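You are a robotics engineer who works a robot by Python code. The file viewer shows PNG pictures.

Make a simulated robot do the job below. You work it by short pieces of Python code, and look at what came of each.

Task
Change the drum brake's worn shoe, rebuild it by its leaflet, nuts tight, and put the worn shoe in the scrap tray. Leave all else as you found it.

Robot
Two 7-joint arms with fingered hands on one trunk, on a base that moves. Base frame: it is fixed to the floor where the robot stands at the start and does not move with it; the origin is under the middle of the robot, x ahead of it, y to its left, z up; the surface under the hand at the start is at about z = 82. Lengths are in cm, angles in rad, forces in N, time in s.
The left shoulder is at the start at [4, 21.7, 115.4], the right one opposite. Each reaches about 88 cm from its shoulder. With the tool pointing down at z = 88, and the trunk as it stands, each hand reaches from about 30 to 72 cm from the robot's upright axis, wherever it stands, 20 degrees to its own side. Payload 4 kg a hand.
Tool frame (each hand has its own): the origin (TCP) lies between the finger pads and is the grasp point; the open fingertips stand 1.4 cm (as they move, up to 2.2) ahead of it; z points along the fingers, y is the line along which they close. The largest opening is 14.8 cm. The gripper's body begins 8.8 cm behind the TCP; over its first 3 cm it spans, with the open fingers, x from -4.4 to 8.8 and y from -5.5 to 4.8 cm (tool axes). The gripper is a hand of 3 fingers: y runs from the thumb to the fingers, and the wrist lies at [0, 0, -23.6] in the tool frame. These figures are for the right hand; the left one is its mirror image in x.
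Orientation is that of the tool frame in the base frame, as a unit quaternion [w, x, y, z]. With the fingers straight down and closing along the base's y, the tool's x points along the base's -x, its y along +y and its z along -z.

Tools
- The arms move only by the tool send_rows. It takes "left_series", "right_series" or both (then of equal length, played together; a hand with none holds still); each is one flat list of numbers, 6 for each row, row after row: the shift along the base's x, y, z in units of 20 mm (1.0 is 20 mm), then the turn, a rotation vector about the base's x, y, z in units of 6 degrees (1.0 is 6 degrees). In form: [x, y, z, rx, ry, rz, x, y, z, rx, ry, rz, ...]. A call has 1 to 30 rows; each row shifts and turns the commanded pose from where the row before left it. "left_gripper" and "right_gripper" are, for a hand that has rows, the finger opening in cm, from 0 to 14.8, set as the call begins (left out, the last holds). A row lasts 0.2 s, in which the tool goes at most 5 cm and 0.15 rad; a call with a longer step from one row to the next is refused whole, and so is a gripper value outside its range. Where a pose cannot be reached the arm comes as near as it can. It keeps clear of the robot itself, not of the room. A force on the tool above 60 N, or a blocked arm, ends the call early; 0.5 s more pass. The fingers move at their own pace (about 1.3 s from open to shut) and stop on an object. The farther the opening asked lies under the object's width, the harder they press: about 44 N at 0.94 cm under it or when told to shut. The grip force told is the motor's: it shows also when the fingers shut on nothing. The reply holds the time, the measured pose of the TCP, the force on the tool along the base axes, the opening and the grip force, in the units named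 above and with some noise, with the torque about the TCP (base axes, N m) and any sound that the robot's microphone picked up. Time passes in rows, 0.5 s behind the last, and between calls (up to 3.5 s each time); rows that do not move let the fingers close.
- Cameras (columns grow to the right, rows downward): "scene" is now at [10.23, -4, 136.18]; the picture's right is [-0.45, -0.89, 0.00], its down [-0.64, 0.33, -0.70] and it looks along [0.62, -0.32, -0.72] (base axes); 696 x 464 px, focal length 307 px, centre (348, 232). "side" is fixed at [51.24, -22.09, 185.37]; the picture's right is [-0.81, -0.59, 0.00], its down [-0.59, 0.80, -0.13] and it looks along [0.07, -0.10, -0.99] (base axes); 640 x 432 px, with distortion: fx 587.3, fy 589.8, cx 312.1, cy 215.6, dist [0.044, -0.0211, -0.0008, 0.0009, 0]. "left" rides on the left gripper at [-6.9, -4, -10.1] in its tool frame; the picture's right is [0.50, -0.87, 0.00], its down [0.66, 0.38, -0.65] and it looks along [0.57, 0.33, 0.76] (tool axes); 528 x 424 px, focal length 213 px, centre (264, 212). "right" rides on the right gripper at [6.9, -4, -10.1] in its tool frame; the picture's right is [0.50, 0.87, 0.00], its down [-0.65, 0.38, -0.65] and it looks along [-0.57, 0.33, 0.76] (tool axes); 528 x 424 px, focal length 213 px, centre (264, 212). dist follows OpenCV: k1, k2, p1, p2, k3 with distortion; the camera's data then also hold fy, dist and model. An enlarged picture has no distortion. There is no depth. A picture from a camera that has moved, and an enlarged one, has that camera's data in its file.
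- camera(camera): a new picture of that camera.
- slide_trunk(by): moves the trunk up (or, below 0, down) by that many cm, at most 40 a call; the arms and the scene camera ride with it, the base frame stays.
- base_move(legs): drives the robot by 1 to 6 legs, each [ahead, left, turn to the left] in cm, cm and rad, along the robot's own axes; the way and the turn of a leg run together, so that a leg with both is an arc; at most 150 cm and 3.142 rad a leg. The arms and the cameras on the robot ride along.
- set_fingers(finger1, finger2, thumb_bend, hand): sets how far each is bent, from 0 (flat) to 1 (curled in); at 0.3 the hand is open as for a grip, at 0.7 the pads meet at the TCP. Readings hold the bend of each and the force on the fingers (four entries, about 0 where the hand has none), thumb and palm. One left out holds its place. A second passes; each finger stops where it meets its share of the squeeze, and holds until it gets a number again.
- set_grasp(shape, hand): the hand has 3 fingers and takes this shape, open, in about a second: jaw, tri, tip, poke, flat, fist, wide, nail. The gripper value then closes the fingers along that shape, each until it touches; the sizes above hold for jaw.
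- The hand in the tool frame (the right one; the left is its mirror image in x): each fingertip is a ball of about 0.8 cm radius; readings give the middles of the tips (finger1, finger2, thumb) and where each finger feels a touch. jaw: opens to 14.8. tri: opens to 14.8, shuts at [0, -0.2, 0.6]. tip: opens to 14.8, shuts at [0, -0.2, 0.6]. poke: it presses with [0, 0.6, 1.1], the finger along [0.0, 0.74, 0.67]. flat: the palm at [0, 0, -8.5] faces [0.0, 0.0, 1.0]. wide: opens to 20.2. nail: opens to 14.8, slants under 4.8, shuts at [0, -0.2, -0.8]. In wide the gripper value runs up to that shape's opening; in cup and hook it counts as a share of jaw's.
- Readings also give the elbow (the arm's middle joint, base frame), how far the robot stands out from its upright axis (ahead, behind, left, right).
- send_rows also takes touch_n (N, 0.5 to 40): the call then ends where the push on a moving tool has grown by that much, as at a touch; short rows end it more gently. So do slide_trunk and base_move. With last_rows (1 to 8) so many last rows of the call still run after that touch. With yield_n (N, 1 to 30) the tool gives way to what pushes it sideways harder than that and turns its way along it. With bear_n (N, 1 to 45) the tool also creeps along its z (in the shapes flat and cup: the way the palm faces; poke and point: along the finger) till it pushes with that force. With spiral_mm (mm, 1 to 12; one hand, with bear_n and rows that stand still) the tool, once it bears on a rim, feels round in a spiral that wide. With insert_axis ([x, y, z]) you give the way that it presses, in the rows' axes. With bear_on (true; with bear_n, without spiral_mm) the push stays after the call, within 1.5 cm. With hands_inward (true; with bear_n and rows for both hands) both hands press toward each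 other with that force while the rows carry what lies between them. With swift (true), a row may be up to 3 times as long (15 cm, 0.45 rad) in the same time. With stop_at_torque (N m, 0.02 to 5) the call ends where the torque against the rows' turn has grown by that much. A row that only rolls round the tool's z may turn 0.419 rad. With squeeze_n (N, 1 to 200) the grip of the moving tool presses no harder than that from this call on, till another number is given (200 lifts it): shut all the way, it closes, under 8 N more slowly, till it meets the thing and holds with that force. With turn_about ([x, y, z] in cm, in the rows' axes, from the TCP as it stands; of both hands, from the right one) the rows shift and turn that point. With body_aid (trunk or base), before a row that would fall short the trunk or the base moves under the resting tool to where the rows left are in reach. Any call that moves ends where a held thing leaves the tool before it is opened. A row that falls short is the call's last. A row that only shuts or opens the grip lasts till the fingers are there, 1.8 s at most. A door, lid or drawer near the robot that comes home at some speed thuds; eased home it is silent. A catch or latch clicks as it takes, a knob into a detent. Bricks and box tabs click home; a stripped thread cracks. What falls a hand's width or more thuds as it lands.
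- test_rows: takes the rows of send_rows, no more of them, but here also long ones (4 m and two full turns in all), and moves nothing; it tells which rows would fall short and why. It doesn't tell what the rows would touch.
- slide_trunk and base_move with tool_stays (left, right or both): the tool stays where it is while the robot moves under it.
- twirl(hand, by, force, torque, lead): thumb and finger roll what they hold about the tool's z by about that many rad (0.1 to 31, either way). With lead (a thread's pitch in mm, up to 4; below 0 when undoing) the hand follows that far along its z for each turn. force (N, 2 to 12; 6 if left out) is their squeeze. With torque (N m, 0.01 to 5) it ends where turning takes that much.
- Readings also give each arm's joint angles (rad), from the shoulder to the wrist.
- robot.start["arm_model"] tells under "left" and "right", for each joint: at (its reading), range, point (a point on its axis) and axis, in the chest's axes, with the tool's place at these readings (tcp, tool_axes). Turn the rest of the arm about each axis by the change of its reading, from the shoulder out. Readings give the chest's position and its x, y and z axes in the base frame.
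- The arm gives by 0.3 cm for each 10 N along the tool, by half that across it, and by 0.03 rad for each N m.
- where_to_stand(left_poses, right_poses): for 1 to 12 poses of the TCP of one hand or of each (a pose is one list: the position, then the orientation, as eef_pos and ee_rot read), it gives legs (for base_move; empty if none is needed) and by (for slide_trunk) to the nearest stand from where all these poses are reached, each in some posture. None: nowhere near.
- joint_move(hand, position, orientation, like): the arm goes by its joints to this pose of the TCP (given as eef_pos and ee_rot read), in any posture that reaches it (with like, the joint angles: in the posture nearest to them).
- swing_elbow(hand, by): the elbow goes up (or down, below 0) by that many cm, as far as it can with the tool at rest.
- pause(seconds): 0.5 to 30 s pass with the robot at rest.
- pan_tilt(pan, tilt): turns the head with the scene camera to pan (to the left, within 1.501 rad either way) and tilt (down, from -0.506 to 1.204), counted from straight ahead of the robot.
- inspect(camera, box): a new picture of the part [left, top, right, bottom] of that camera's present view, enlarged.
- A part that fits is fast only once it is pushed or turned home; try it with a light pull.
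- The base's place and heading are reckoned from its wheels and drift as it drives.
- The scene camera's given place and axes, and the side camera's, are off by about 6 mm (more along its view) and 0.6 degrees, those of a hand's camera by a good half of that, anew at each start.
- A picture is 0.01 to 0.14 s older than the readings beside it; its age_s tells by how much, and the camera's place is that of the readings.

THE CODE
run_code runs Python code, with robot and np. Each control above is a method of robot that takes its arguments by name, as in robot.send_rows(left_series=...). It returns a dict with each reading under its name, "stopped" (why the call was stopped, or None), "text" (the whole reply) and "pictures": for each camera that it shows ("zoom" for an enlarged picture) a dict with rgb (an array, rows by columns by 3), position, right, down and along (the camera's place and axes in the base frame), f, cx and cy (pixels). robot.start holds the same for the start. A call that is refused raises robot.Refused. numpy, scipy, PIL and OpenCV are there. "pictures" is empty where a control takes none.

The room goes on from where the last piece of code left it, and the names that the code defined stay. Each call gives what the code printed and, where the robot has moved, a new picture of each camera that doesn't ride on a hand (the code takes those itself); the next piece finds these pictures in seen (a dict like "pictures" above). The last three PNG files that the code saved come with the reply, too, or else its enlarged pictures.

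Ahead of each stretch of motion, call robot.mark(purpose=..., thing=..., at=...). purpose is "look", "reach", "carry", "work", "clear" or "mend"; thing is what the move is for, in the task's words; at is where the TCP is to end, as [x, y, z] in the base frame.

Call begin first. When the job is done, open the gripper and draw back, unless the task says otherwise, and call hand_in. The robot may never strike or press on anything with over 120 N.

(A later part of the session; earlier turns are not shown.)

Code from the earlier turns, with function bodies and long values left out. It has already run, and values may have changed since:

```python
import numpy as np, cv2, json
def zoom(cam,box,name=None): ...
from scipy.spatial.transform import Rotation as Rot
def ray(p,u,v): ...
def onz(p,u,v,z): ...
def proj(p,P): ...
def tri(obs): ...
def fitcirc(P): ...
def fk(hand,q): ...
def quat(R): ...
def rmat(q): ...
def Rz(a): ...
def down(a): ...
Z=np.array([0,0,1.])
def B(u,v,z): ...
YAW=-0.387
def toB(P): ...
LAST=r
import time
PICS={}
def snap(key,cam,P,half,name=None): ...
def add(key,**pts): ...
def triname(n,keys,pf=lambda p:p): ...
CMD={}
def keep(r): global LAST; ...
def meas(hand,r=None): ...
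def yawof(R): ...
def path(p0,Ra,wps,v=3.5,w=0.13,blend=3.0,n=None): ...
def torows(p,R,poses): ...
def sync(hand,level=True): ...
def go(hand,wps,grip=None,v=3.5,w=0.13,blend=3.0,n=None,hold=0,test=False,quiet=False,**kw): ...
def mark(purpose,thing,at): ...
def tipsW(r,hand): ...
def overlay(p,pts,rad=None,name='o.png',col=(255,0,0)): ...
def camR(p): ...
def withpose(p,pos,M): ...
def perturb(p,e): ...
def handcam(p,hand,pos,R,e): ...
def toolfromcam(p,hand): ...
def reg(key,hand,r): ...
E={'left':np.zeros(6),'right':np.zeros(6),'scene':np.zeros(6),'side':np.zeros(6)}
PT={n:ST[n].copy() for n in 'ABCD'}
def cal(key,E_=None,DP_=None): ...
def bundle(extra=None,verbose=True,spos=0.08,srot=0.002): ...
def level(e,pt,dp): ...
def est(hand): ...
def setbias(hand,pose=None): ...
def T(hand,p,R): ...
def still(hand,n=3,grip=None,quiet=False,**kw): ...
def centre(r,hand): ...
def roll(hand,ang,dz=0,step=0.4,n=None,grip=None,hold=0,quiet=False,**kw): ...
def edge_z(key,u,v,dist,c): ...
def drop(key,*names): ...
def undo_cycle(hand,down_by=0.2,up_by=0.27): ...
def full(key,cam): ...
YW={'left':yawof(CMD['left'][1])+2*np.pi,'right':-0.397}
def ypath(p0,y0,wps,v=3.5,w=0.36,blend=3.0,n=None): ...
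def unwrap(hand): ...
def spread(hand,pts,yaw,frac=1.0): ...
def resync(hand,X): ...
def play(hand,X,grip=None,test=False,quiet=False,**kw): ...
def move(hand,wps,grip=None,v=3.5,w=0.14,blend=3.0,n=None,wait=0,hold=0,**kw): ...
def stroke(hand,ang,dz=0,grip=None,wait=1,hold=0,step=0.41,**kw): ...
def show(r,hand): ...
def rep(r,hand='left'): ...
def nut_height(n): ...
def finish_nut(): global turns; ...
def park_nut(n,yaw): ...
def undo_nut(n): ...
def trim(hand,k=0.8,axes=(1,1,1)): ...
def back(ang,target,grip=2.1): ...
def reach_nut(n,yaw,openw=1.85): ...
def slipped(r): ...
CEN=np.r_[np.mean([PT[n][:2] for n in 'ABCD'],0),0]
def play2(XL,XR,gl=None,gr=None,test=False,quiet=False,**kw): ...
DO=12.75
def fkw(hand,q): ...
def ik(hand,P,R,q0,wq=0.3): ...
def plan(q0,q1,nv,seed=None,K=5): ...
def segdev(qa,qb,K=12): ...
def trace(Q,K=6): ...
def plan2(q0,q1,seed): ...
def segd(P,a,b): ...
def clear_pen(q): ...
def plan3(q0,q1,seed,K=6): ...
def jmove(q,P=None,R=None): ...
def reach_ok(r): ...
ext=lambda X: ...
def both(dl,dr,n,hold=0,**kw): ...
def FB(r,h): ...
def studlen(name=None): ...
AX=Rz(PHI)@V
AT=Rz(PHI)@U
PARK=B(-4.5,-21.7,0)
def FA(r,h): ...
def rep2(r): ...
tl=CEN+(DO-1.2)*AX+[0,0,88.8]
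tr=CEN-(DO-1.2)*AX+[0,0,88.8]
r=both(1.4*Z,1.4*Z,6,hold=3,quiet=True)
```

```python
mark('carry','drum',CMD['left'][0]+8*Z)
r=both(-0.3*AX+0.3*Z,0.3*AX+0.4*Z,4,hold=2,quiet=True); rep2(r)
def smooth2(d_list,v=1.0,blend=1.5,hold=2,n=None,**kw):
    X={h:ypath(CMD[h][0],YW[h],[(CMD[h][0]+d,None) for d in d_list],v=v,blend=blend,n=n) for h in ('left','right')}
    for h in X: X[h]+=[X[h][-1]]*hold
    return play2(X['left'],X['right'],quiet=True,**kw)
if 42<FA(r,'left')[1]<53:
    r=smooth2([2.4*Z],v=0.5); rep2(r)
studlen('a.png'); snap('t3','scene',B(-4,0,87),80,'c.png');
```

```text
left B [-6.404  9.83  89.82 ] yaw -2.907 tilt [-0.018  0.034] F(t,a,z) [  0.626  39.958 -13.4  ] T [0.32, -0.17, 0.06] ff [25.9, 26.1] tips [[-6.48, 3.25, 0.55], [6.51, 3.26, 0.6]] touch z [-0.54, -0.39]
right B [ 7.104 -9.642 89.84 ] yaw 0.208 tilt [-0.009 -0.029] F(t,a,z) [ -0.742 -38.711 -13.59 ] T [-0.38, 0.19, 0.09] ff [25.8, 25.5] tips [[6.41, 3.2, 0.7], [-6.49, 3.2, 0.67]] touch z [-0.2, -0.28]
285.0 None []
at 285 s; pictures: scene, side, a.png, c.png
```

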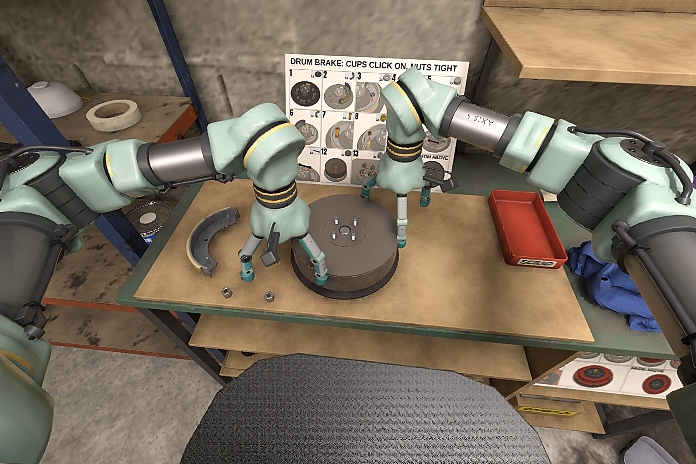

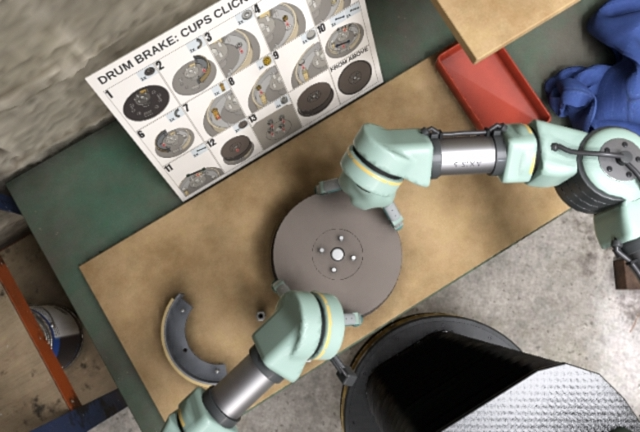

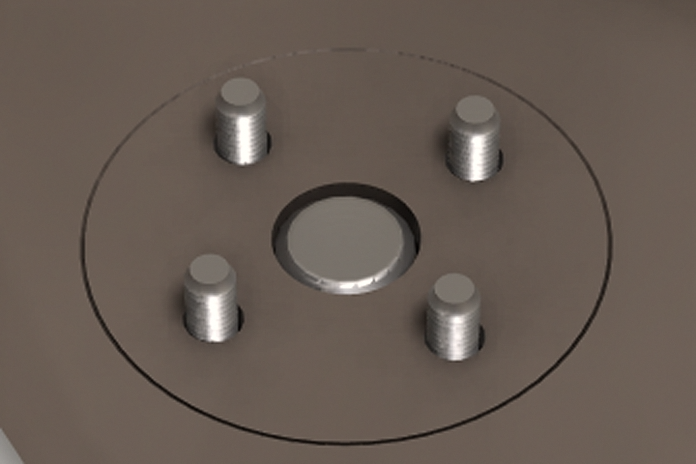

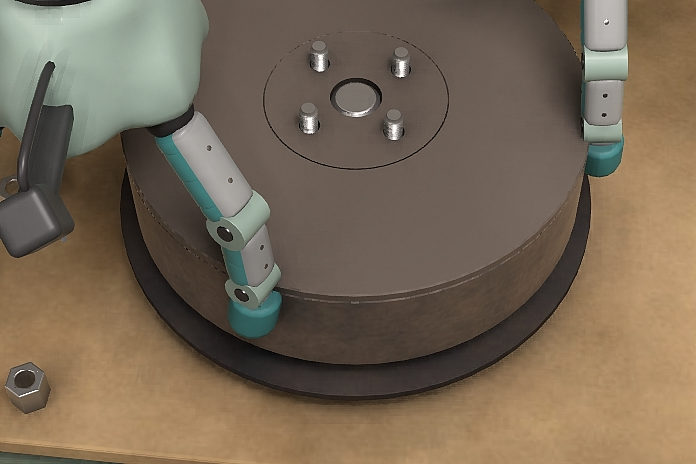

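```python
snap('sf_s','scene',B(10.4,-25,116),40,'a.png'); snap('sf_d','side',B(10.4,-22,116),90,'b.png'); full('S2','scene'); full('D2','side')
w=meas('right')[0]+[0,0,23.6]; print(toB(w),proj(cal('D2'),w),proj(cal('S2'),w),proj(cal('sf_d'),w))
snap('t','scene',w,70,'c.png');print(proj(cal('t'),[w,w+3*Z,w+6*Z]))
```

```text
[  7.104  -9.642 113.44 ] [[383.088 155.826]] [[414.203 102.503]] [[ 72.904 501.147]]
[[349.038 226.985]
 [365.846 123.939]
 [384.513   9.498]]
at 285 s; pictures: a.png, b.png, c.png
```

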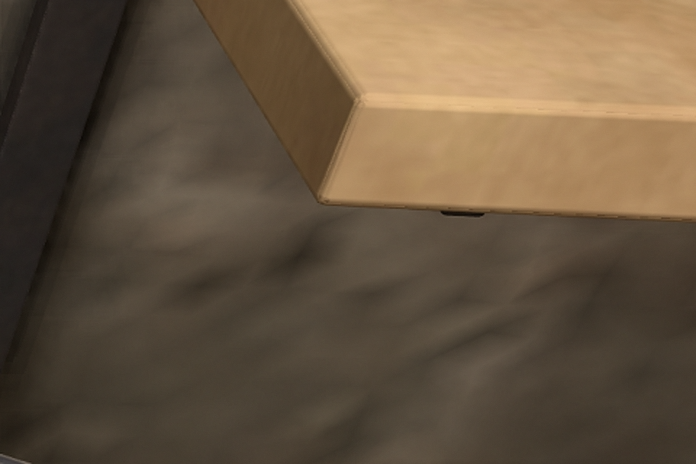

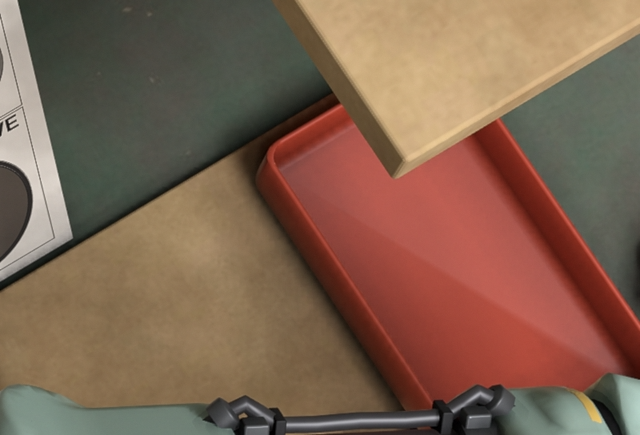

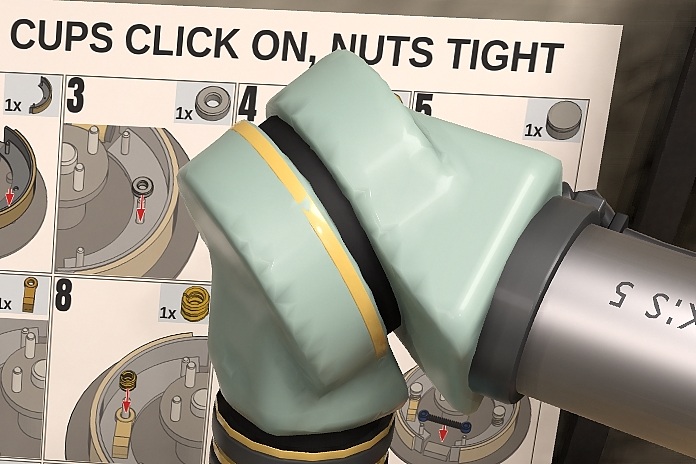

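```python
for nm,a,b in (('shelf top corner',(361,99),(404,164)),('shelf bottom corner',(321,203),(394,178))):
    X,e=tri([(cal('sf_s'),*a),(cal('sf_d'),*b)]); print(nm,toB(X),e)
print('front edge',toB(onz(cal('sf_d'),638,30,117)))
for uv in ((372,123),(362,128),(348,150),(400,125),(435,124)): print(uv,toB(onz(cal('D2'),*uv,115))-toB(w))
print(toB(np.array(LAST['right_elbow'])))
```

```text
shelf top corner [ 10.423 -24.319 117.751] [0.05, 0.05]
shelf bottom corner [ 10.514 -24.442 116.097] [0.0, 0.0]
front edge [ 10.365 -34.    117.   ]
(372, 123) [ 3.962 -0.687  1.56 ]
(362, 128) [4.076 0.689 1.56 ]
(348, 150) [2.649 3.601 1.56 ]
(400, 125) [ 1.945 -3.467  1.56 ]
(435, 124) [-0.201 -7.165  1.56 ]
[ -9.515 -32.138 112.63 ]
at 285 s; pictures: none, as the robot has not moved
```

```python
def play2R(PL,PR,test=False,**kw):
    a={}; PP={'left':PL,'right':PR}
    for h in PP: a[h+'_series']=torows(*CMD[h],PP[h])
    if test:
        r=robot.test_rows(**a); print(len(PL),r['text'].split('\n')[0]); return r
    old={h:CMD[h] for h in PP}
    r=keep(robot.send_rows(**a,**kw))
    if r['stopped']:
        print('STOPPED',r['stopped'])
    for h in PP: CMD[h]=PP[h][-1]
    return r
def lean(tau,inward,up,n=6,hold=2,**kw):
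    PP={}
    for h,s in (('left',1),('right',-1)):
        p,R=CMD[h]; c=p+R@[0,3.3,0.6]; PP[h]=[]
        for i in range(n):
            f=(i+1)/n; Q=Rot.from_rotvec(-s*AT*tau*f).as_matrix()
            PP[h].append((c+Q@(p-c)+f*(-s*AX*inward+up*Z),Q@R))
        PP[h]+=[PP[h][-1]]*hold
    return play2R(PP['left'],PP['right'],**kw)
def shift2(ds,v=1.0,blend=1.5,hold=2,n=None,test=False,dl=0,dr=0,**kw):
    X=ypath(np.zeros(3),0,[(d,None) for d in ds],v=v,blend=blend,n=n); m=len(X); X+=[X[-1]]*hold
    PP={h:[(CMD[h][0]+x[:3]+e*min((i+1)/m,1),CMD[h][1]) for i,x in enumerate(X)] for h,e in (('left',dl),('right',dr))}
    return play2R(PP['left'],PP['right'],test=test,**kw)
r=lean(0.08,0.6,0.3); rep2(r)
studlen('a.png'); snap('t3','scene',B(-4,0,87),80,'c.png');
```

```text
left B [-6.105  9.336 89.97 ] yaw -2.907 tilt [-0.003 -0.047] F(t,a,z) [  0.932  41.929 -13.05 ] T [0.27, -0.08, 0.03] ff [23.3, 23.6] tips [[-6.61, 2.82, 0.64], [6.61, 2.71, 0.62]] touch z [-0.14, -0.27]
right B [ 6.932 -9.431 89.92 ] yaw 0.211 tilt [-0.015  0.045] F(t,a,z) [  0.096 -39.712 -13.68 ] T [-0.35, 0.06, 0.02] ff [22.5, 22.5] tips [[6.45, 2.85, 0.56], [-6.49, 2.88, 0.63]] touch z [-0.11, -0.15]
287.3 None []
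at 287 s; pictures: scene, side, a.png, c.png
```

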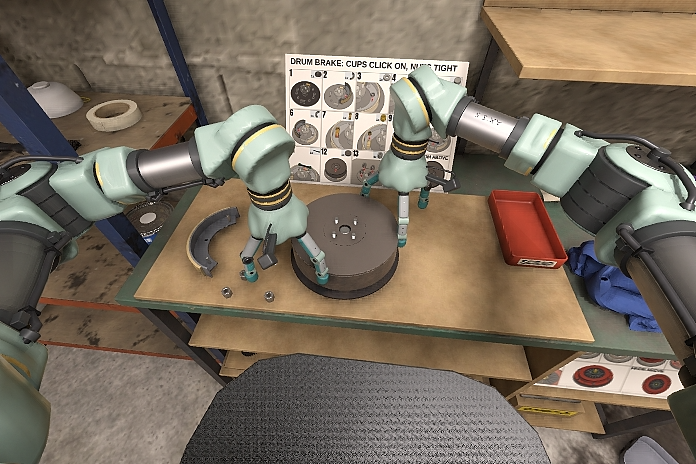

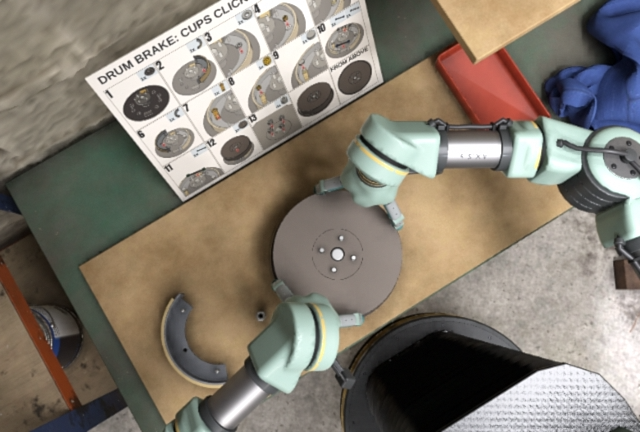

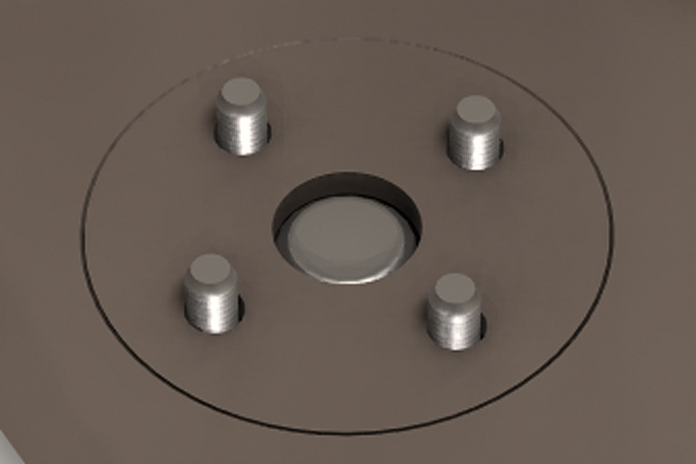

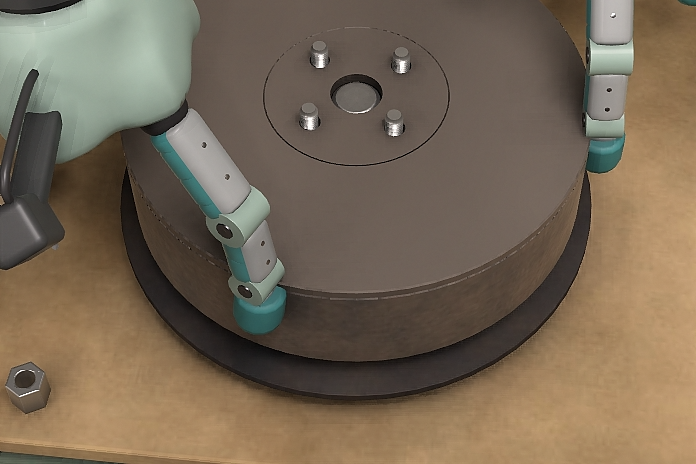

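```python
r=shift2([6.9*Z],v=0.6,dl=-0.1*AX,dr=0.1*AX); rep2(r)
snap('t3','scene',B(-2,0,90),95,'c.png'); snap('dr_s','scene',CEN+[0,0,98.4],32,'a.png'); snap('dr_d','side',CEN+[0,0,98.4],35,'b.png');
```

```text
left B [-5.896  9.195 96.78 ] yaw -2.907 tilt [-0.006 -0.049] F(t,a,z) [  0.428  38.547 -13.08 ] T [0.29, 0.1, 0.05] ff [22.7, 23.3] tips [[-6.81, 2.89, 0.53], [6.82, 2.91, 0.44]] touch z [-0.08, -0.22]
right B [ 6.87  -9.251 96.74 ] yaw 0.21 tilt [-0.007  0.048] F(t,a,z) [ -0.347 -38.688 -13.36 ] T [-0.32, -0.06, 0.08] ff [24.2, 23.9] tips [[6.85, 2.79, 0.55], [-6.82, 2.88, 0.52]] touch z [-0.12, 0.08]
291.2 None []
at 291 s; pictures: scene, side, c.png, a.png, b.png
```

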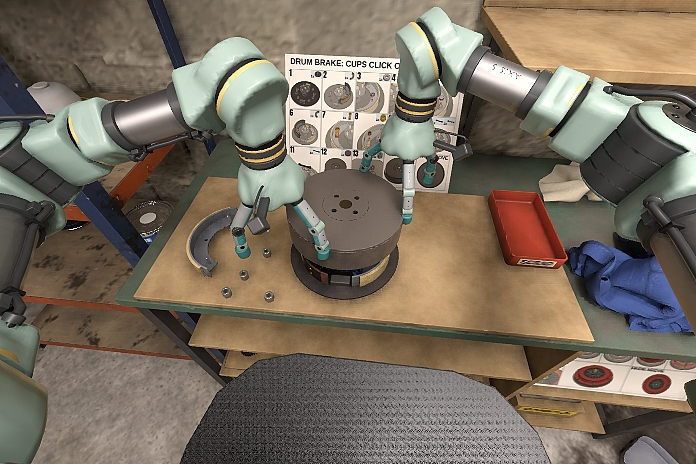

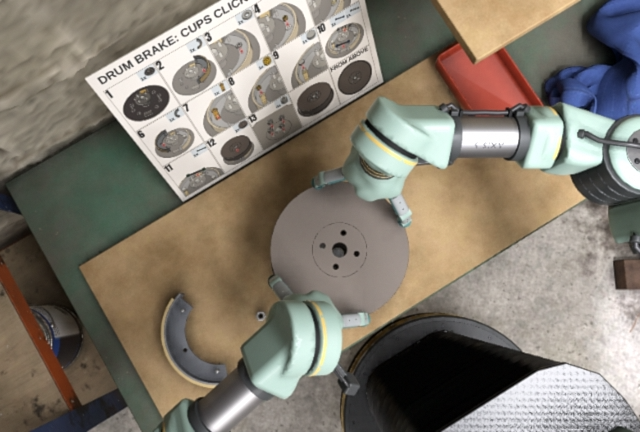

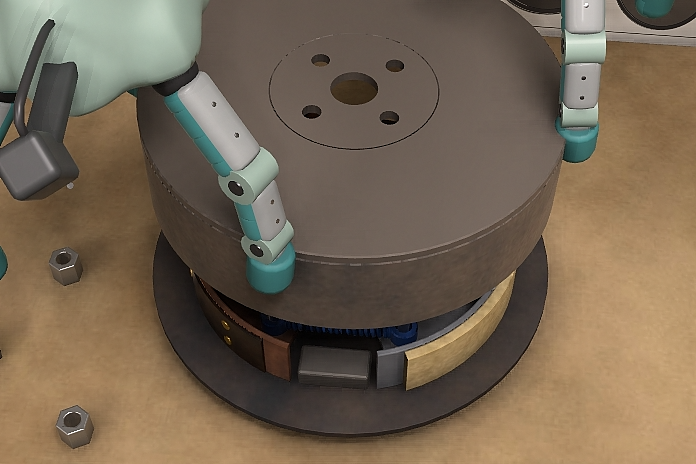

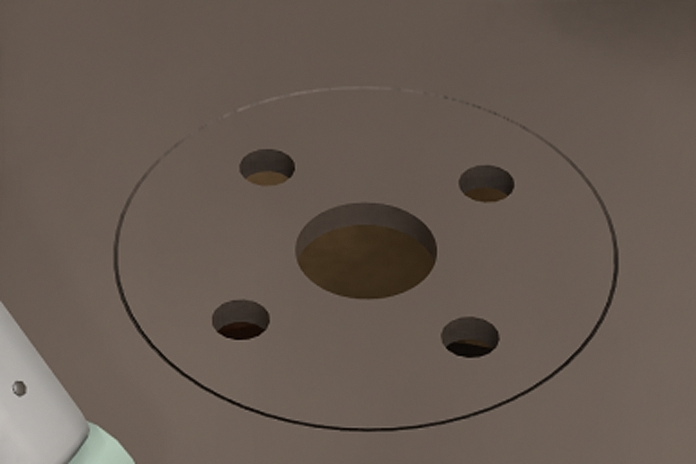

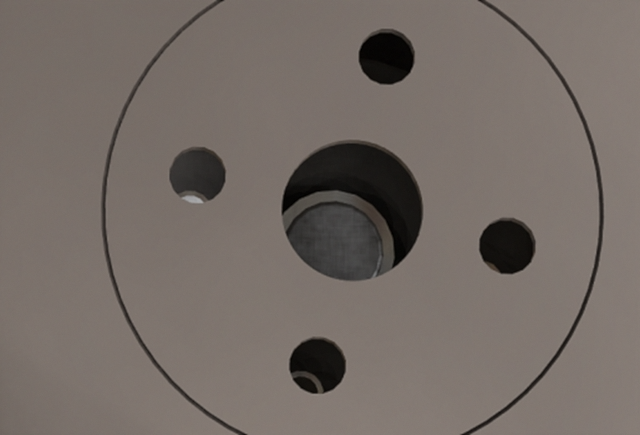

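```python
H={}
for nm,a,b in (('A',(486,184),(386,56)),('B',(267,167),(197,175)),('C',(470,337),(507,246)),('D',(241,319),(317,366)),('hub',(366,250),(352,210))):
    X,e=tri([(cal('dr_s'),*a),(cal('dr_d'),*b)]); H[nm]=X; print(nm,toB(X),e)
# skirt's lower edge at the front
def rimz(key,u,v,c,rad):
    o,d=ray(cal(key),u,v); ts=np.linspace(5,90,17001); P=o+ts[:,None]*d; i=np.argmax(np.linalg.norm(P[:,:2]-c[:2],axis=1)<rad); return P[i][2]
print(rimz('t3',350,322,H['hub'],10.28),rimz('t3',350,257,H['hub'],10.28),'plate top',rimz('t3',350,432,CEN,11.05),'shoe top/bottom',rimz('t3',406,351,CEN,9.8),rimz('t3',408,390,CEN,9.8))
```

```text
A [ 2.468 -1.787 97.809] [0.01, 0.01]
B [ 2.425  1.867 97.897] [0.01, 0.01]
C [-1.197 -1.827 97.91 ] [0.02, 0.02]
D [-1.23   1.827 97.981] [0.03, 0.03]
hub [ 0.619  0.017 97.898] [0.01, 0.01]
93.25032718269628 98.05189612150667 plate top 84.990816590774 shoe top/bottom 89.89435900984215 86.22526332962718
at 291 s; pictures: none, as the robot has not moved
```

```python
DRUM_UP={h:CMD[h] for h in CMD}
sh=np.r_[(PARK-H['hub'])[:2],0]
ds=[0.1*sh+0.7*Z,0.55*sh+0.7*Z,sh+0.3*Z,sh-8.6*Z]
r=shift2(ds,v=1.5,blend=2.0,test=True)
if reach_ok(r):
    mark('carry','drum',CMD['left'][0]+ds[-1])
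    r=shift2(ds,v=1.5,blend=2.0); rep2(r)
snap('t3','scene',PARK+[0,0,87],130,'c.png');
```

```text
25 every row is in reach
left B [-11.041 -12.944  88.28 ] yaw -2.915 tilt [-0.001 -0.042] F(t,a,z) [ -0.115  35.44  -12.75 ] T [0.24, 0.17, 0.01] ff [22.5, 22.5] tips [[-6.72, 2.81, 0.48], [6.87, 2.63, 0.45]] touch z [0.05, -0.26]
right B [  1.407 -30.797  88.25 ] yaw 0.21 tilt [-0.005  0.052] F(t,a,z) [  0.279 -35.621 -14.66 ] T [-0.38, -0.13, -0.11] ff [20.2, 21.6] tips [[6.89, 2.58, 0.46], [-6.98, 2.55, 0.44]] touch z [-0.04, 0.13]
296.3 None []
at 296 s; pictures: scene, side, c.png
```

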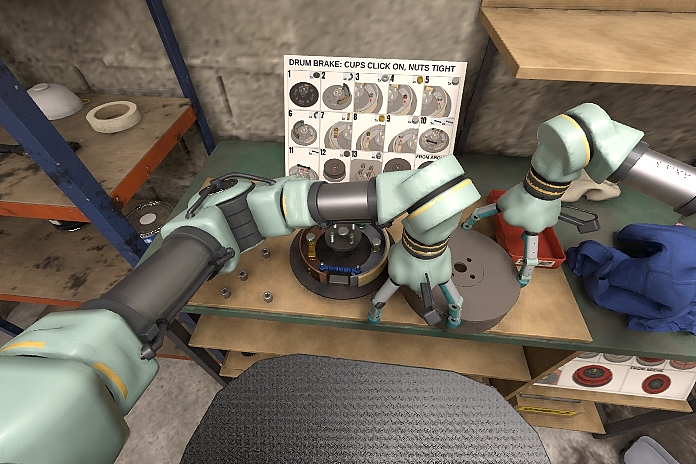

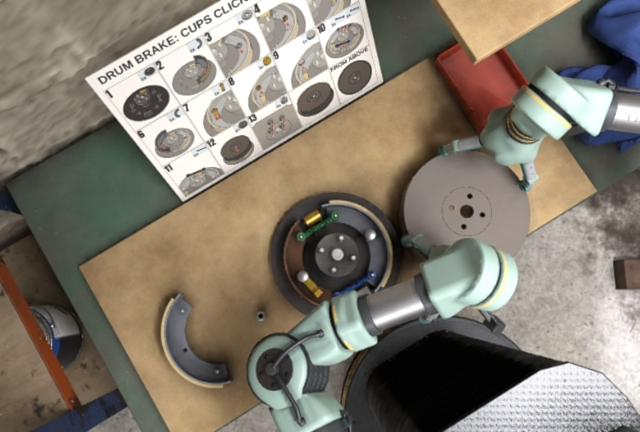

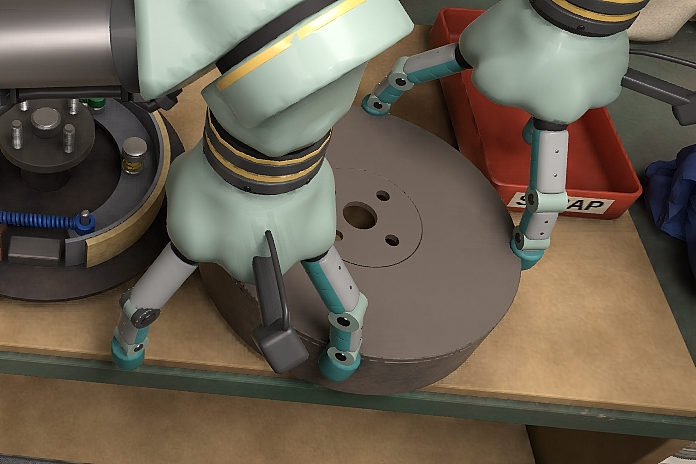

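```python
mark('carry','drum',CMD['left'][0]-1.5*Z)
r=shift2([-1.4*Z],v=0.3); rep2(r)
for i in range(3):
    fz=FA(r,'left')[2]+FA(r,'right')[2]
    if fz>-5: break
    r=shift2([max(-0.6,fz/45)*Z],n=3); rep2(r)
snap('t3','scene',PARK+[0,0,87],130,'c.png');
```

```text
left B [-11.104 -12.765  87.36 ] yaw -2.911 tilt [ 0.001 -0.062] F(t,a,z) [ 1.17  37.209 -0.47 ] T [-0.22, 0.13, 0.07] ff [22.0, 23.3] tips [[-6.72, 2.81, 0.48], [6.87, 2.63, 0.45]] touch z [-0.01, -0.3]
right B [  1.52  -30.783  87.68 ] yaw 0.216 tilt [-0.007  0.064] F(t,a,z) [ -1.149 -37.029   2.02 ] T [0.08, 0.18, 0.02] ff [20.2, 20.1] tips [[6.99, 2.68, 0.43], [-6.85, 2.62, 0.55]] touch z [-0.02, 0.05]
298.5 None []
at 299 s; pictures: scene, side, c.png
```

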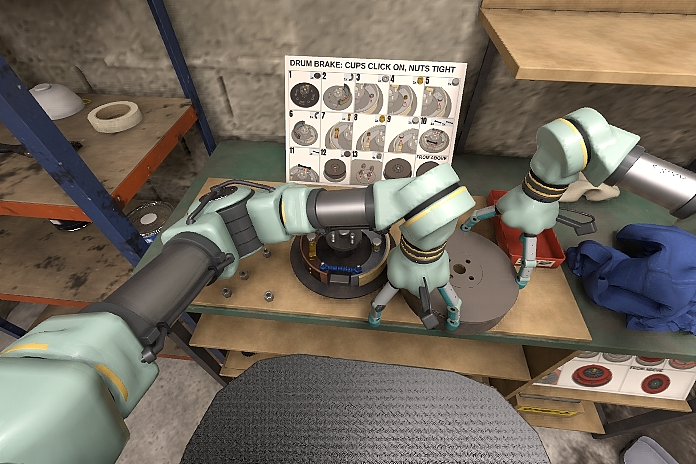

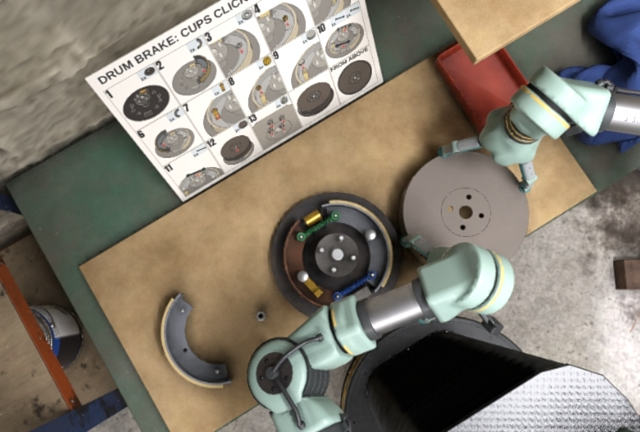

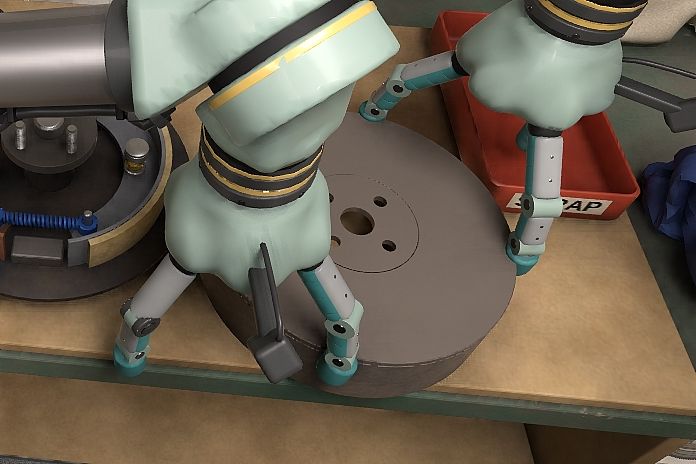

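```python
DRUM_DOWN={h:CMD[h] for h in CMD}
mark('clear','drum',CMD['left'][0]+3.6*AX+8*Z)
r=lean(-0.08,-3.6,0.3,n=10,hold=3); rep2(r)
for h in CMD:
    p,R=est(h); print(h,toB(p),toB(CMD[h][0]),R[:2,2]); y=yawof(R); YW[h]=y+2*np.pi*np.round((YW[h]-y)/2/np.pi); CMD[h]=(p,down(YW[h]))
print(YW)
pl=CMD['left'][0]; pr=CMD['right'][0]
XL=ypath(pl,YW['left'],[(pl+4*Z+0.3*AX,None),(pl+10.5*Z+0.3*AX,YW['left']-0.1),(B(-7,19,98),YAW+np.pi/2)],v=[1.2,2.5,3.5],w=0.13)
XR=ypath(pr,YW['right'],[(pr+4*Z-0.3*AX,None),(B(-3,-33,97),None)],v=[1.2,2.5],n=9)
r=play2(XL,XR,test=True)
if reach_ok(r): r=play2(XL,XR,quiet=True); rep2(r)
snap('b_d','side',CEN+[0,0,88],100,'a.png'); snap('b_s','scene',CEN+[0,0,88],62,'b.png');
```

```text
left B [-12.58  -10.678  88.23 ] yaw -2.921 tilt [-0.005  0.006] F(t,a,z) [-0.268 11.209 -0.22 ] T [0.03, -0.01, -0.08] ff [3.8, 2.4] tips [[-5.51, 4.14, 0.66], [5.75, 4.15, 0.61]] touch z [0.45, 0.33]
right B [  2.993 -32.86   88.1  ] yaw 0.22 tilt [ 0.003 -0.01 ] F(t,a,z) [  3.87  -12.193  -0.05 ] T [-0.05, -0.04, -0.15] ff [4.4, 5.9] tips [[5.22, 3.94, 0.65], [-4.95, 3.77, 0.72]] touch z [0.53, 0.46]
301.8 None []
left [-12.47  -10.62   88.266] [-12.216 -10.613  88.3  ] [-0.004  0.006]
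right [  2.933 -32.835  88.114] [  2.729 -32.218  88.2  ] [ 0.003 -0.009]
{'left': np.float64(3.3626974740645244), 'right': np.float64(0.2215201965655908)}
24 every row is in reach
left fingertips at the last pose, as now bent (base frame): [[50.4, -1.3, 97.5], [45.9, -12.9, 97.5], [59.0, -11.5, 97.4]]
right fingertips at the last pose, as now bent (base frame): [[29.5, -55.0, 96.4], [40.2, -52.9, 96.2], [37.8, -64.9, 96.4]]
left B [-6.718 19.    98.18 ] yaw 1.189 tilt [-0.006 -0.002] F(t,a,z) [-0.727 -0.04  -0.9  ] T [-0.01, 0.0, -0.01] ff [0.0, 0.0] tips [[-6.39, 3.57, 0.55], [6.31, 3.54, 0.62]] touch z []
right B [ -3.27  -32.595  96.96 ] yaw 0.228 tilt [-0.002 -0.002] F(t,a,z) [-0.811  0.492  0.5  ] T [0.03, 0.0, 0.01] ff [0.0, 0.0] tips [[6.33, 3.69, 0.57], [-6.27, 3.69, 0.58]] touch z []
307.9 None []
at 308 s; pictures: scene, side, a.png, b.png
```

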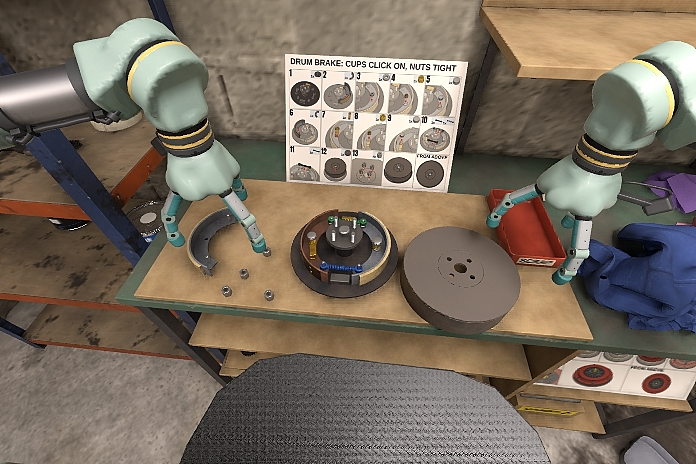

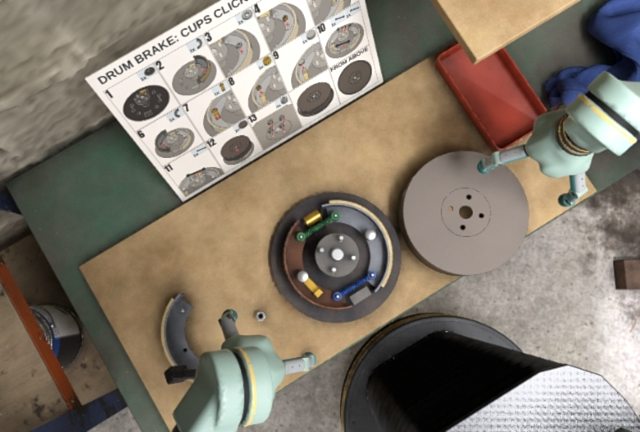

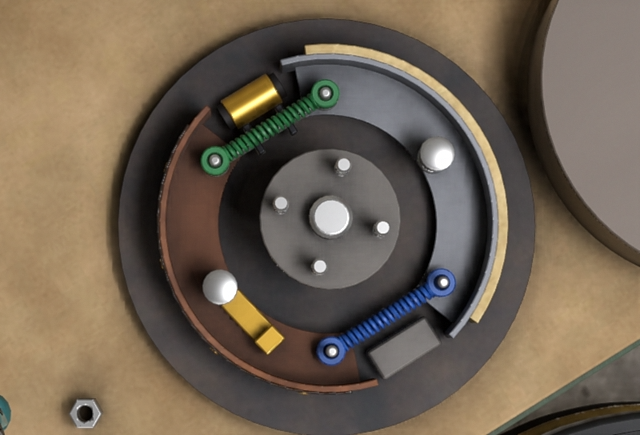

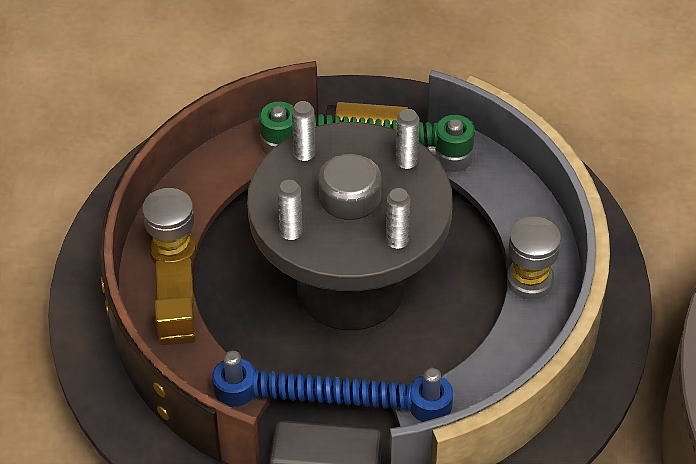

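```python
snap('g_d','side',B(6.5,0.2,88),42,'a.png'); snap('bl_d','side',B(-6,0.2,88),42,'b.png'); snap('c_d','side',B(-1.5,7.5,88),42,'c.png');
```

```text
at 308 s; pictures: a.png, b.png, c.png
```

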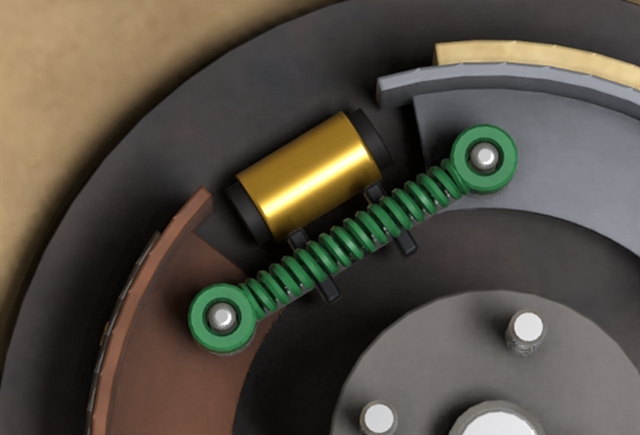

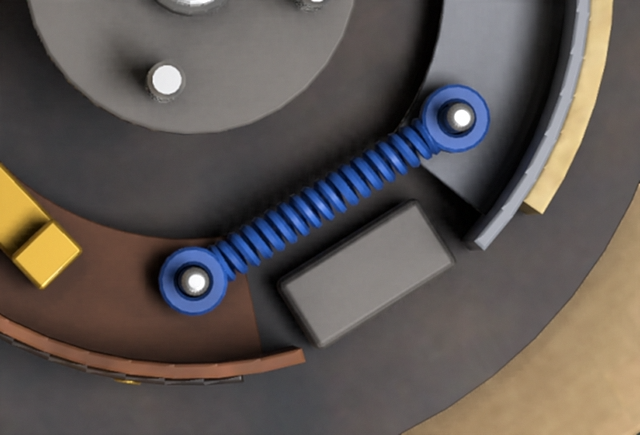

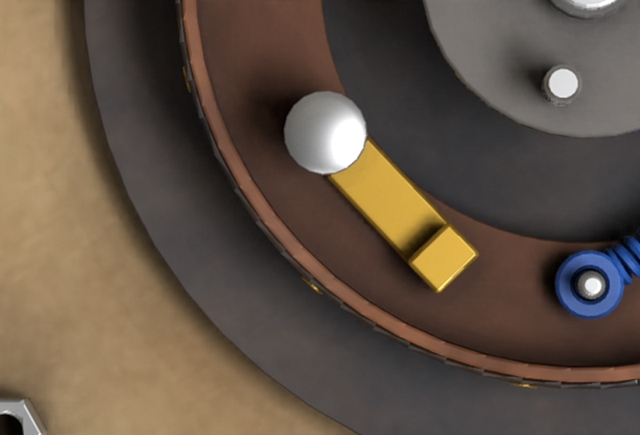

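```python
snap('g_s','scene',B(6.5,0.2,88.5),28,'a.png'); snap('bl_s','scene',B(-6,0.2,87.5),34,'b.png'); snap('c_s','scene',B(-1.5,7.5,88),26,'c.png');
```

```text
at 308 s; pictures: a.png, b.png, c.png
```

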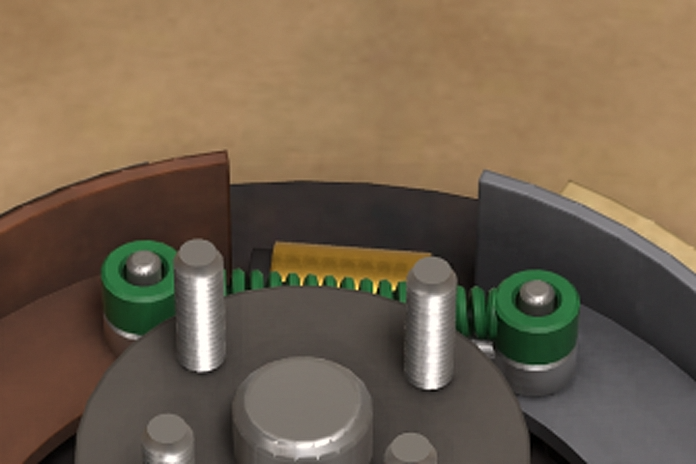

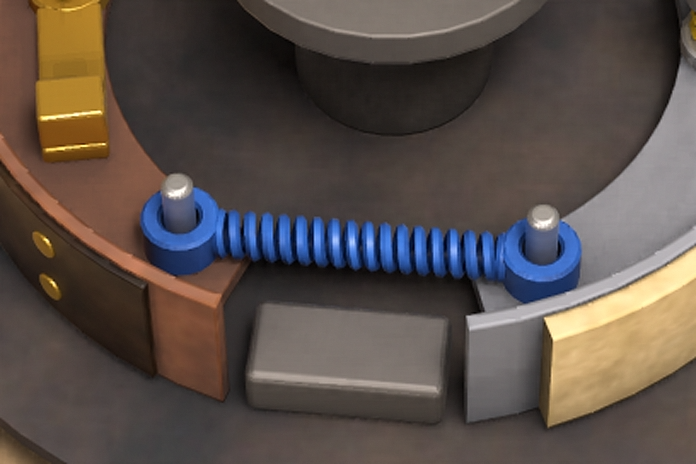

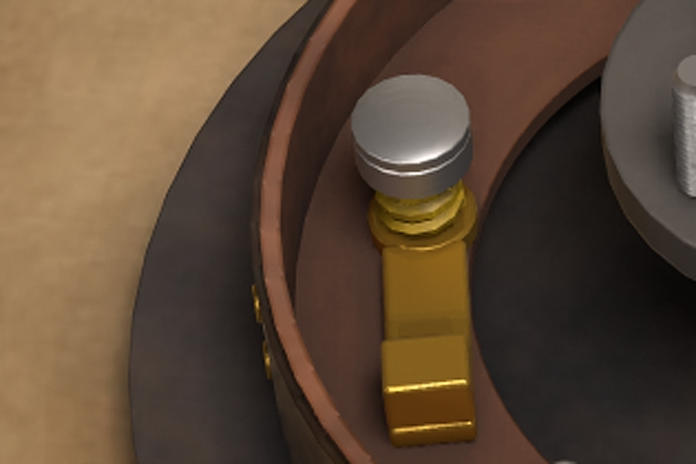

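```python
add('g_d',A=(528,327),B=(378,418),pFL=(222,317),pFR=(485,157)); add('g_s',A=(431,270),B=(199,253),pFL=(143,262),pFR=(537,291),D=(166,430))
add('bl_d',pNL=(196,281),pNR=(461,118),D=(166,79)); add('bl_s',pNL=(176,185),pNR=(543,216))
add('c_d',cup=(325,132),D=(563,83),pNL=(592,285)); add('c_s',cup=(411,118))
t0=time.time(); bundle(level); print(time.time()-t0)
def scale(key,P): p=cal(key); return p['f']/((np.array(P)-p['position'])@p['along'])
print('px/cm',{k:round(scale(k,PT['pFL']),1) for k in ('g_d','bl_d','c_d','g_s')})
print('green eye top',rimz('g_s',537,324,PT['pFR'],0.72),'bottom',rimz('g_s',535,365,PT['pFR'],0.72),'strut eye bottom',rimz('g_s',532,395,PT['pFR'],0.72))
print('blue eye top',rimz('bl_s',179,243,PT['pNL'],0.72),'bottom',rimz('bl_s',181,276,PT['pNL'],0.72))
print('cup',[rimz('c_s',414,v,PT['cup'],0.88) for v in (165,176,196)],'spring bottom',rimz('c_s',420,235,PT['cup'],0.65),'lever ring',rimz('c_s',424,247,PT['cup'],0.82))
for nm,a,b in (('blk far-right',(467,338),(443,225)),('blk near-right',(469,381),(478,255)),('blk near-left',(385,391),(441,291)),('blk far-left',(381,343),(409,258))):
    X,e=tri([(cal('c_s'),*a),(cal('c_d'),*b)]); print(nm,toB(X),e)
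for nm,ks,a,kd,b in (('L rim far end','g_s',(227,152),'g_d',(205,187)),('R rim far end','g_s',(483,172),'g_d',(379,80)),('L rim near end','bl_s',(219,299),'bl_d',(303,355)),('R rim near end','bl_s',(468,322),'bl_d',(481,247)),('anchor far-left','bl_s',(258,304),'bl_d',(279,282)),('anchor near-right','bl_s',(446,390),'bl_d',(453,262)),('cyl top left','g_s',(274,245),'g_d',(252,196))):
    X,e=tri([(cal(ks),*a),(cal(kd),*b)]); print(nm,toB(X),e)
print('flange',fitcirc([toB(onz(cal('b_d'),u,v,90.2)) for u,v in [(260,218),(400,218),(330,149),(330,289)]]))
print('rim in',fitcirc([toB(onz(cal('c_d'),u,v,89.9)) for u,v in [(197,20),(222,135),(320,278),(450,350),(600,368)]]),'rim out',fitcirc([toB(onz(cal('c_d'),u,v,89.9)) for u,v in [(178,20),(205,142),(305,290),(445,368),(600,388)]]))
print('web in',fitcirc([toB(onz(cal('b_d'),u,v,87.2)) for u,v in [(219,230),(225,180),(250,300),(310,332)]]))
for uv in ((297,232),(332,299),(373,186),(409,252)): print('strut pin',toB(onz(cal('g_d'),*uv,87.7)))
for uv in ((236,177),(275,238),(343,113),(381,175),(225,192),(258,244)): print('cyl',toB(onz(cal('g_d'),*uv,86.8)))
```

```text
cost 52.0 323
left [ 0.114 -0.207 -0.151] [0.0007, -0.0018, -0.0075] +- [0.056 0.062 0.076]
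right [-0.019  0.05   0.607] [0.0006, -0.0029, -0.0031] +- [0.147 0.131 0.211]
scene [-0.211 -0.116  0.399] [0.0001, 0.0023, 0.0085] +- [0.263 0.284 0.343]
side [ 0.256 -0.232 -0.022] [-0.0008, -0.0085, 0.0008] +- [0.525 0.509 0.547]
A [ 52.813 -31.272  92.43 ] +- [0.031 0.032 0.067] B [ 2.204 -1.663 92.43 ]
B [ 54.202 -27.889  92.431] +- [0.029 0.029 0.068] B [ 2.213  1.994 92.431]
C [ 49.416 -29.895  92.421] +- [0.034 0.033 0.068] B [-1.462 -1.67  92.421]
D [ 50.815 -26.508  92.437] +- [0.032 0.031 0.068] B [-1.445  1.995 92.437]
cup [ 54.358 -22.756  88.718] +- [0.066 0.053 0.117] B [ 0.421  6.806 88.718]
hub [ 51.813 -28.882  91.235] +- [0.03  0.03  0.073] B [ 0.375  0.173 91.235]
pFL [ 58.475 -27.847  87.981] +- [0.075 0.052 0.13 ] B [ 6.155  3.645 87.981]
pFR [ 55.921 -34.105  87.959] +- [0.071 0.059 0.13 ] B [ 6.151 -3.114 87.959]
pNL [ 47.801 -23.523  87.986] +- [0.061 0.055 0.121] B [-5.362  3.621 87.986]
pNR [ 45.243 -29.768  87.957] +- [0.069 0.058 0.129] B [-5.374 -3.128 87.957]
{'l1': [0.01, 0.03, 0.0], 'l10': [-0.04, 0.0, 0.01], 'l14': [0.02, -0.03, -0.03], 'l15': [-0.05, 0.01, -0.01], 'l17': [0.01, 0.07, -0.0], 'l18': [0.01, 0.06, -0.02], 'l2': [-0.02, -0.01, 0.01], 'l3': [0.01, -0.04, -0.03], 'l5': [0.0, -0.03, 0.0], 'l6': [0.05, -0.0, 0.0], 'l7': [0.03, -0.02, -0.0], 'l8': [-0.02, 0.01, 0.05], 'l9': [-0.04, -0.04, 0.03], 'r1': [0.02, -0.01, -0.03], 'r2': [-0.0, 0.01, 0.02]}
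worst [(('l17', 'A'), [-1.1, 4.7]), (('l17', 'hub'), [4.6, -0.6]), (('g_s', 'A'), [4.6, 0.7]), (('g_d', 'B'), [4.2, 0.0]), (('g_s', 'D'), [4.1, -0.6])]
11.676753282546997
px/cm {'g_d': np.float64(45.7), 'bl_d': np.float64(45.8), 'c_d': np.float64(45.8), 'g_s': np.float64(58.4)}
green eye top 87.90745985778028 bottom 86.8759372015256 strut eye bottom 86.10638466725516
blue eye top 87.15437240465711 bottom 86.07164766368672
cup [np.float64(88.65867470039166), np.float64(88.40470766606722), np.float64(87.93795755560078)] spring bottom 86.72057222437749 lever ring 86.63434467227498
blk far-right [-2.576  5.618 87.311] [0.06, 0.06]
blk near-right [-3.534  5.355 87.57 ] [0.02, 0.02]
blk near-left [-3.792  6.497 87.533] [0.04, 0.04]
blk far-left [-2.83   6.733 87.407] [0.06, 0.06]
L rim far end [ 8.77   2.495 88.167] [0.02, 0.02]
R rim far end [ 8.806 -2.    88.072] [0.02, 0.02]
L rim near end [-7.88   2.47  88.168] [0.01, 0.01]
R rim near end [-7.929 -1.997 88.178] [0.0, 0.0]
anchor far-left [-6.392  2.04  85.841] [0.04, 0.04]
anchor near-right [-7.993 -1.545 85.946] [0.06, 0.06]
cyl top left [ 8.253  1.643 86.443] [0.02, 0.02]
flange (array([0.394, 0.264]), np.float64(3.54), 0.0)
rim in (array([0.143, 1.033]), np.float64(7.78), 0.02) rim out (array([0.155, 0.978]), np.float64(8.23), 0.03)
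web in (array([0.396, 0.041]), np.float64(5.93), 0.03)
strut pin [ 6.922  1.249 87.7  ]
strut pin [ 5.26   1.366 87.7  ]
strut pin [ 6.916 -0.707 87.7  ]
strut pin [ 5.26  -0.617 87.7  ]
cyl [ 8.766  1.72  86.8  ]
cyl [ 7.151  1.692 86.8  ]
cyl [ 8.746 -1.055 86.8  ]
cyl [ 7.121 -1.048 86.8  ]
cyl [ 8.608  2.103 86.8  ]
cyl [ 7.234  2.083 86.8  ]
at 308 s; pictures: none, as the robot has not moved
```

```python
def toolcam(p,hand): return handcam(p,hand,np.zeros(3),np.eye(3),E[hand])
def onplane(p,u,v,n,c):
    o,d=ray(p,u,v); return o+d*(c-o@n)/(d@n)
def discs(p,hand,f1,th,h=0.85):
    c=toolcam(p,hand); s=-1 if hand=='left' else 1; out=[]
    rad=np.array([s*.866,.5,0]); n=np.array([s*.5,-.866,0])
    for uv in f1:
        P=onplane(c,*uv,n,h); out.append(('finger',round(P@rad,2),round(P[2],2)))
    for uv in th:
        P=onplane(c,*uv,np.array([s*1.,0,0]),h); out.append(('thumb',round(-P[1],2),round(P[2],2)))
    return out
print('w2.0 r1.8',discs(PICS['l5'],'left',[(59,143)],[(418,179)]))
print('grip r1.3',discs(PICS['l6'],'left',[(101,147)],[(391,185)]))
print('grip r1.22',discs(PICS['l7'],'left',[(97,145)],[(383,187)]))
print('nail',discs(PICS['l2'],'left',[(86,223)],[(433,222)]))
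nat=robot.camera(camera='left')['pictures']['left']
print('r2.05/2.53',discs(nat,'left',[(411/2,361/2),(311/2,420/2)],[(631/2,376/2),(761/2,420/2)]))
print('r1.75',discs(nat,'left',[(212,183),(160,213)],[(302,192),(367,213)]))
print('nail',discs(nat,'left',[(198,185),(125,206)],[(329,184),(402,208)]))
print('jaw 8.2',discs(nat,'left',[(105,146),(88,205)],[(420,146),(431,204)]))
print('r7.3',discs(nat,'left',[(113,149),(76,206)],[]))
print('curled',discs(nat,'left',[],[(245,237),(309,235)]))
for z in (88.15,):
    print('rim in',fitcirc([toB(onz(cal('c_d'),u,v,z)) for u,v in [(197,20),(222,135),(320,278),(450,350),(600,368)]]+[toB(onz(cal('g_d'),212,200,z))]),'rim out',fitcirc([toB(onz(cal('c_d'),u,v,z)) for u,v in [(178,20),(205,142),(305,290),(445,368),(600,388)]]))
    for uv in [(197,20),(222,135),(320,278),(450,350),(600,368),(178,20),(205,142),(305,290),(445,368),(600,388)]: print(np.linalg.norm((onz(cal('c_d'),*uv,z)-CEN)[:2]).round(2),end=' ')
    print([np.linalg.norm((onz(cal('bl_d'),*uv,z)-CEN)[:2]).round(2) for uv in [(577,0),(590,0),(613,0),(545,135),(560,140),(585,140)]])
print('web in',[np.linalg.norm((onz(cal('c_d'),*uv,86.1)-CEN)[:2]).round(2) for uv in [(322,10),(333,85),(470,215),(555,238)]])
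```

```text
w2.0 r1.8 [('finger', np.float64(3.41), np.float64(-1.21)), ('thumb', np.float64(2.95), np.float64(-1.63))]
grip r1.3 [('finger', np.float64(2.95), np.float64(-1.16)), ('thumb', np.float64(2.47), np.float64(-1.64))]
grip r1.22 [('finger', np.float64(2.94), np.float64(-1.16)), ('thumb', np.float64(2.4), np.float64(-1.68))]
nail [('finger', np.float64(3.94), np.float64(-1.75)), ('thumb', np.float64(4.08), np.float64(-1.74))]
r2.05/2.53 [('finger', np.float64(3.67), np.float64(-1.22)), ('finger', np.float64(4.92), np.float64(-4.19)), ('thumb', np.float64(3.44), np.float64(-1.62)), ('thumb', np.float64(5.34), np.float64(-4.35))]
r1.75 [('finger', np.float64(3.34), np.float64(-1.18)), ('finger', np.float64(4.73), np.float64(-4.25)), ('thumb', np.float64(2.77), np.float64(-1.49)), ('thumb', np.float64(4.91), np.float64(-4.26))]
nail [('finger', np.float64(3.91), np.float64(-1.79)), ('finger', np.float64(5.8), np.float64(-4.51)), ('thumb', np.float64(4.08), np.float64(-1.76)), ('thumb', np.float64(5.93), np.float64(-4.59))]
jaw 8.2 [('finger', np.float64(7.75), np.float64(-1.92)), ('finger', np.float64(6.64), np.float64(-4.98)), ('thumb', np.float64(7.84), np.float64(-1.82)), ('thumb', np.float64(6.67), np.float64(-4.82))]
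r7.3 [('finger', np.float64(7.47), np.float64(-1.89)), ('finger', np.float64(6.86), np.float64(-5.17))]
curled [('thumb', np.float64(-0.44), np.float64(-3.03)), ('thumb', np.float64(2.67), np.float64(-4.32))]
rim in (array([0.35 , 0.538]), np.float64(8.3), 0.08) rim out (array([0.206, 0.888]), np.float64(8.38), 0.03)
8.54 8.66 8.75 8.62 8.46 8.95 9.06 9.15 9.02 8.89 [np.float64(8.36), np.float64(8.64), np.float64(9.13), np.float64(8.39), np.float64(8.73), np.float64(9.22)]
web in [np.float64(5.86), np.float64(6.05), np.float64(5.79), np.float64(5.74)]
at 308 s; pictures: none, as the robot has not moved
```

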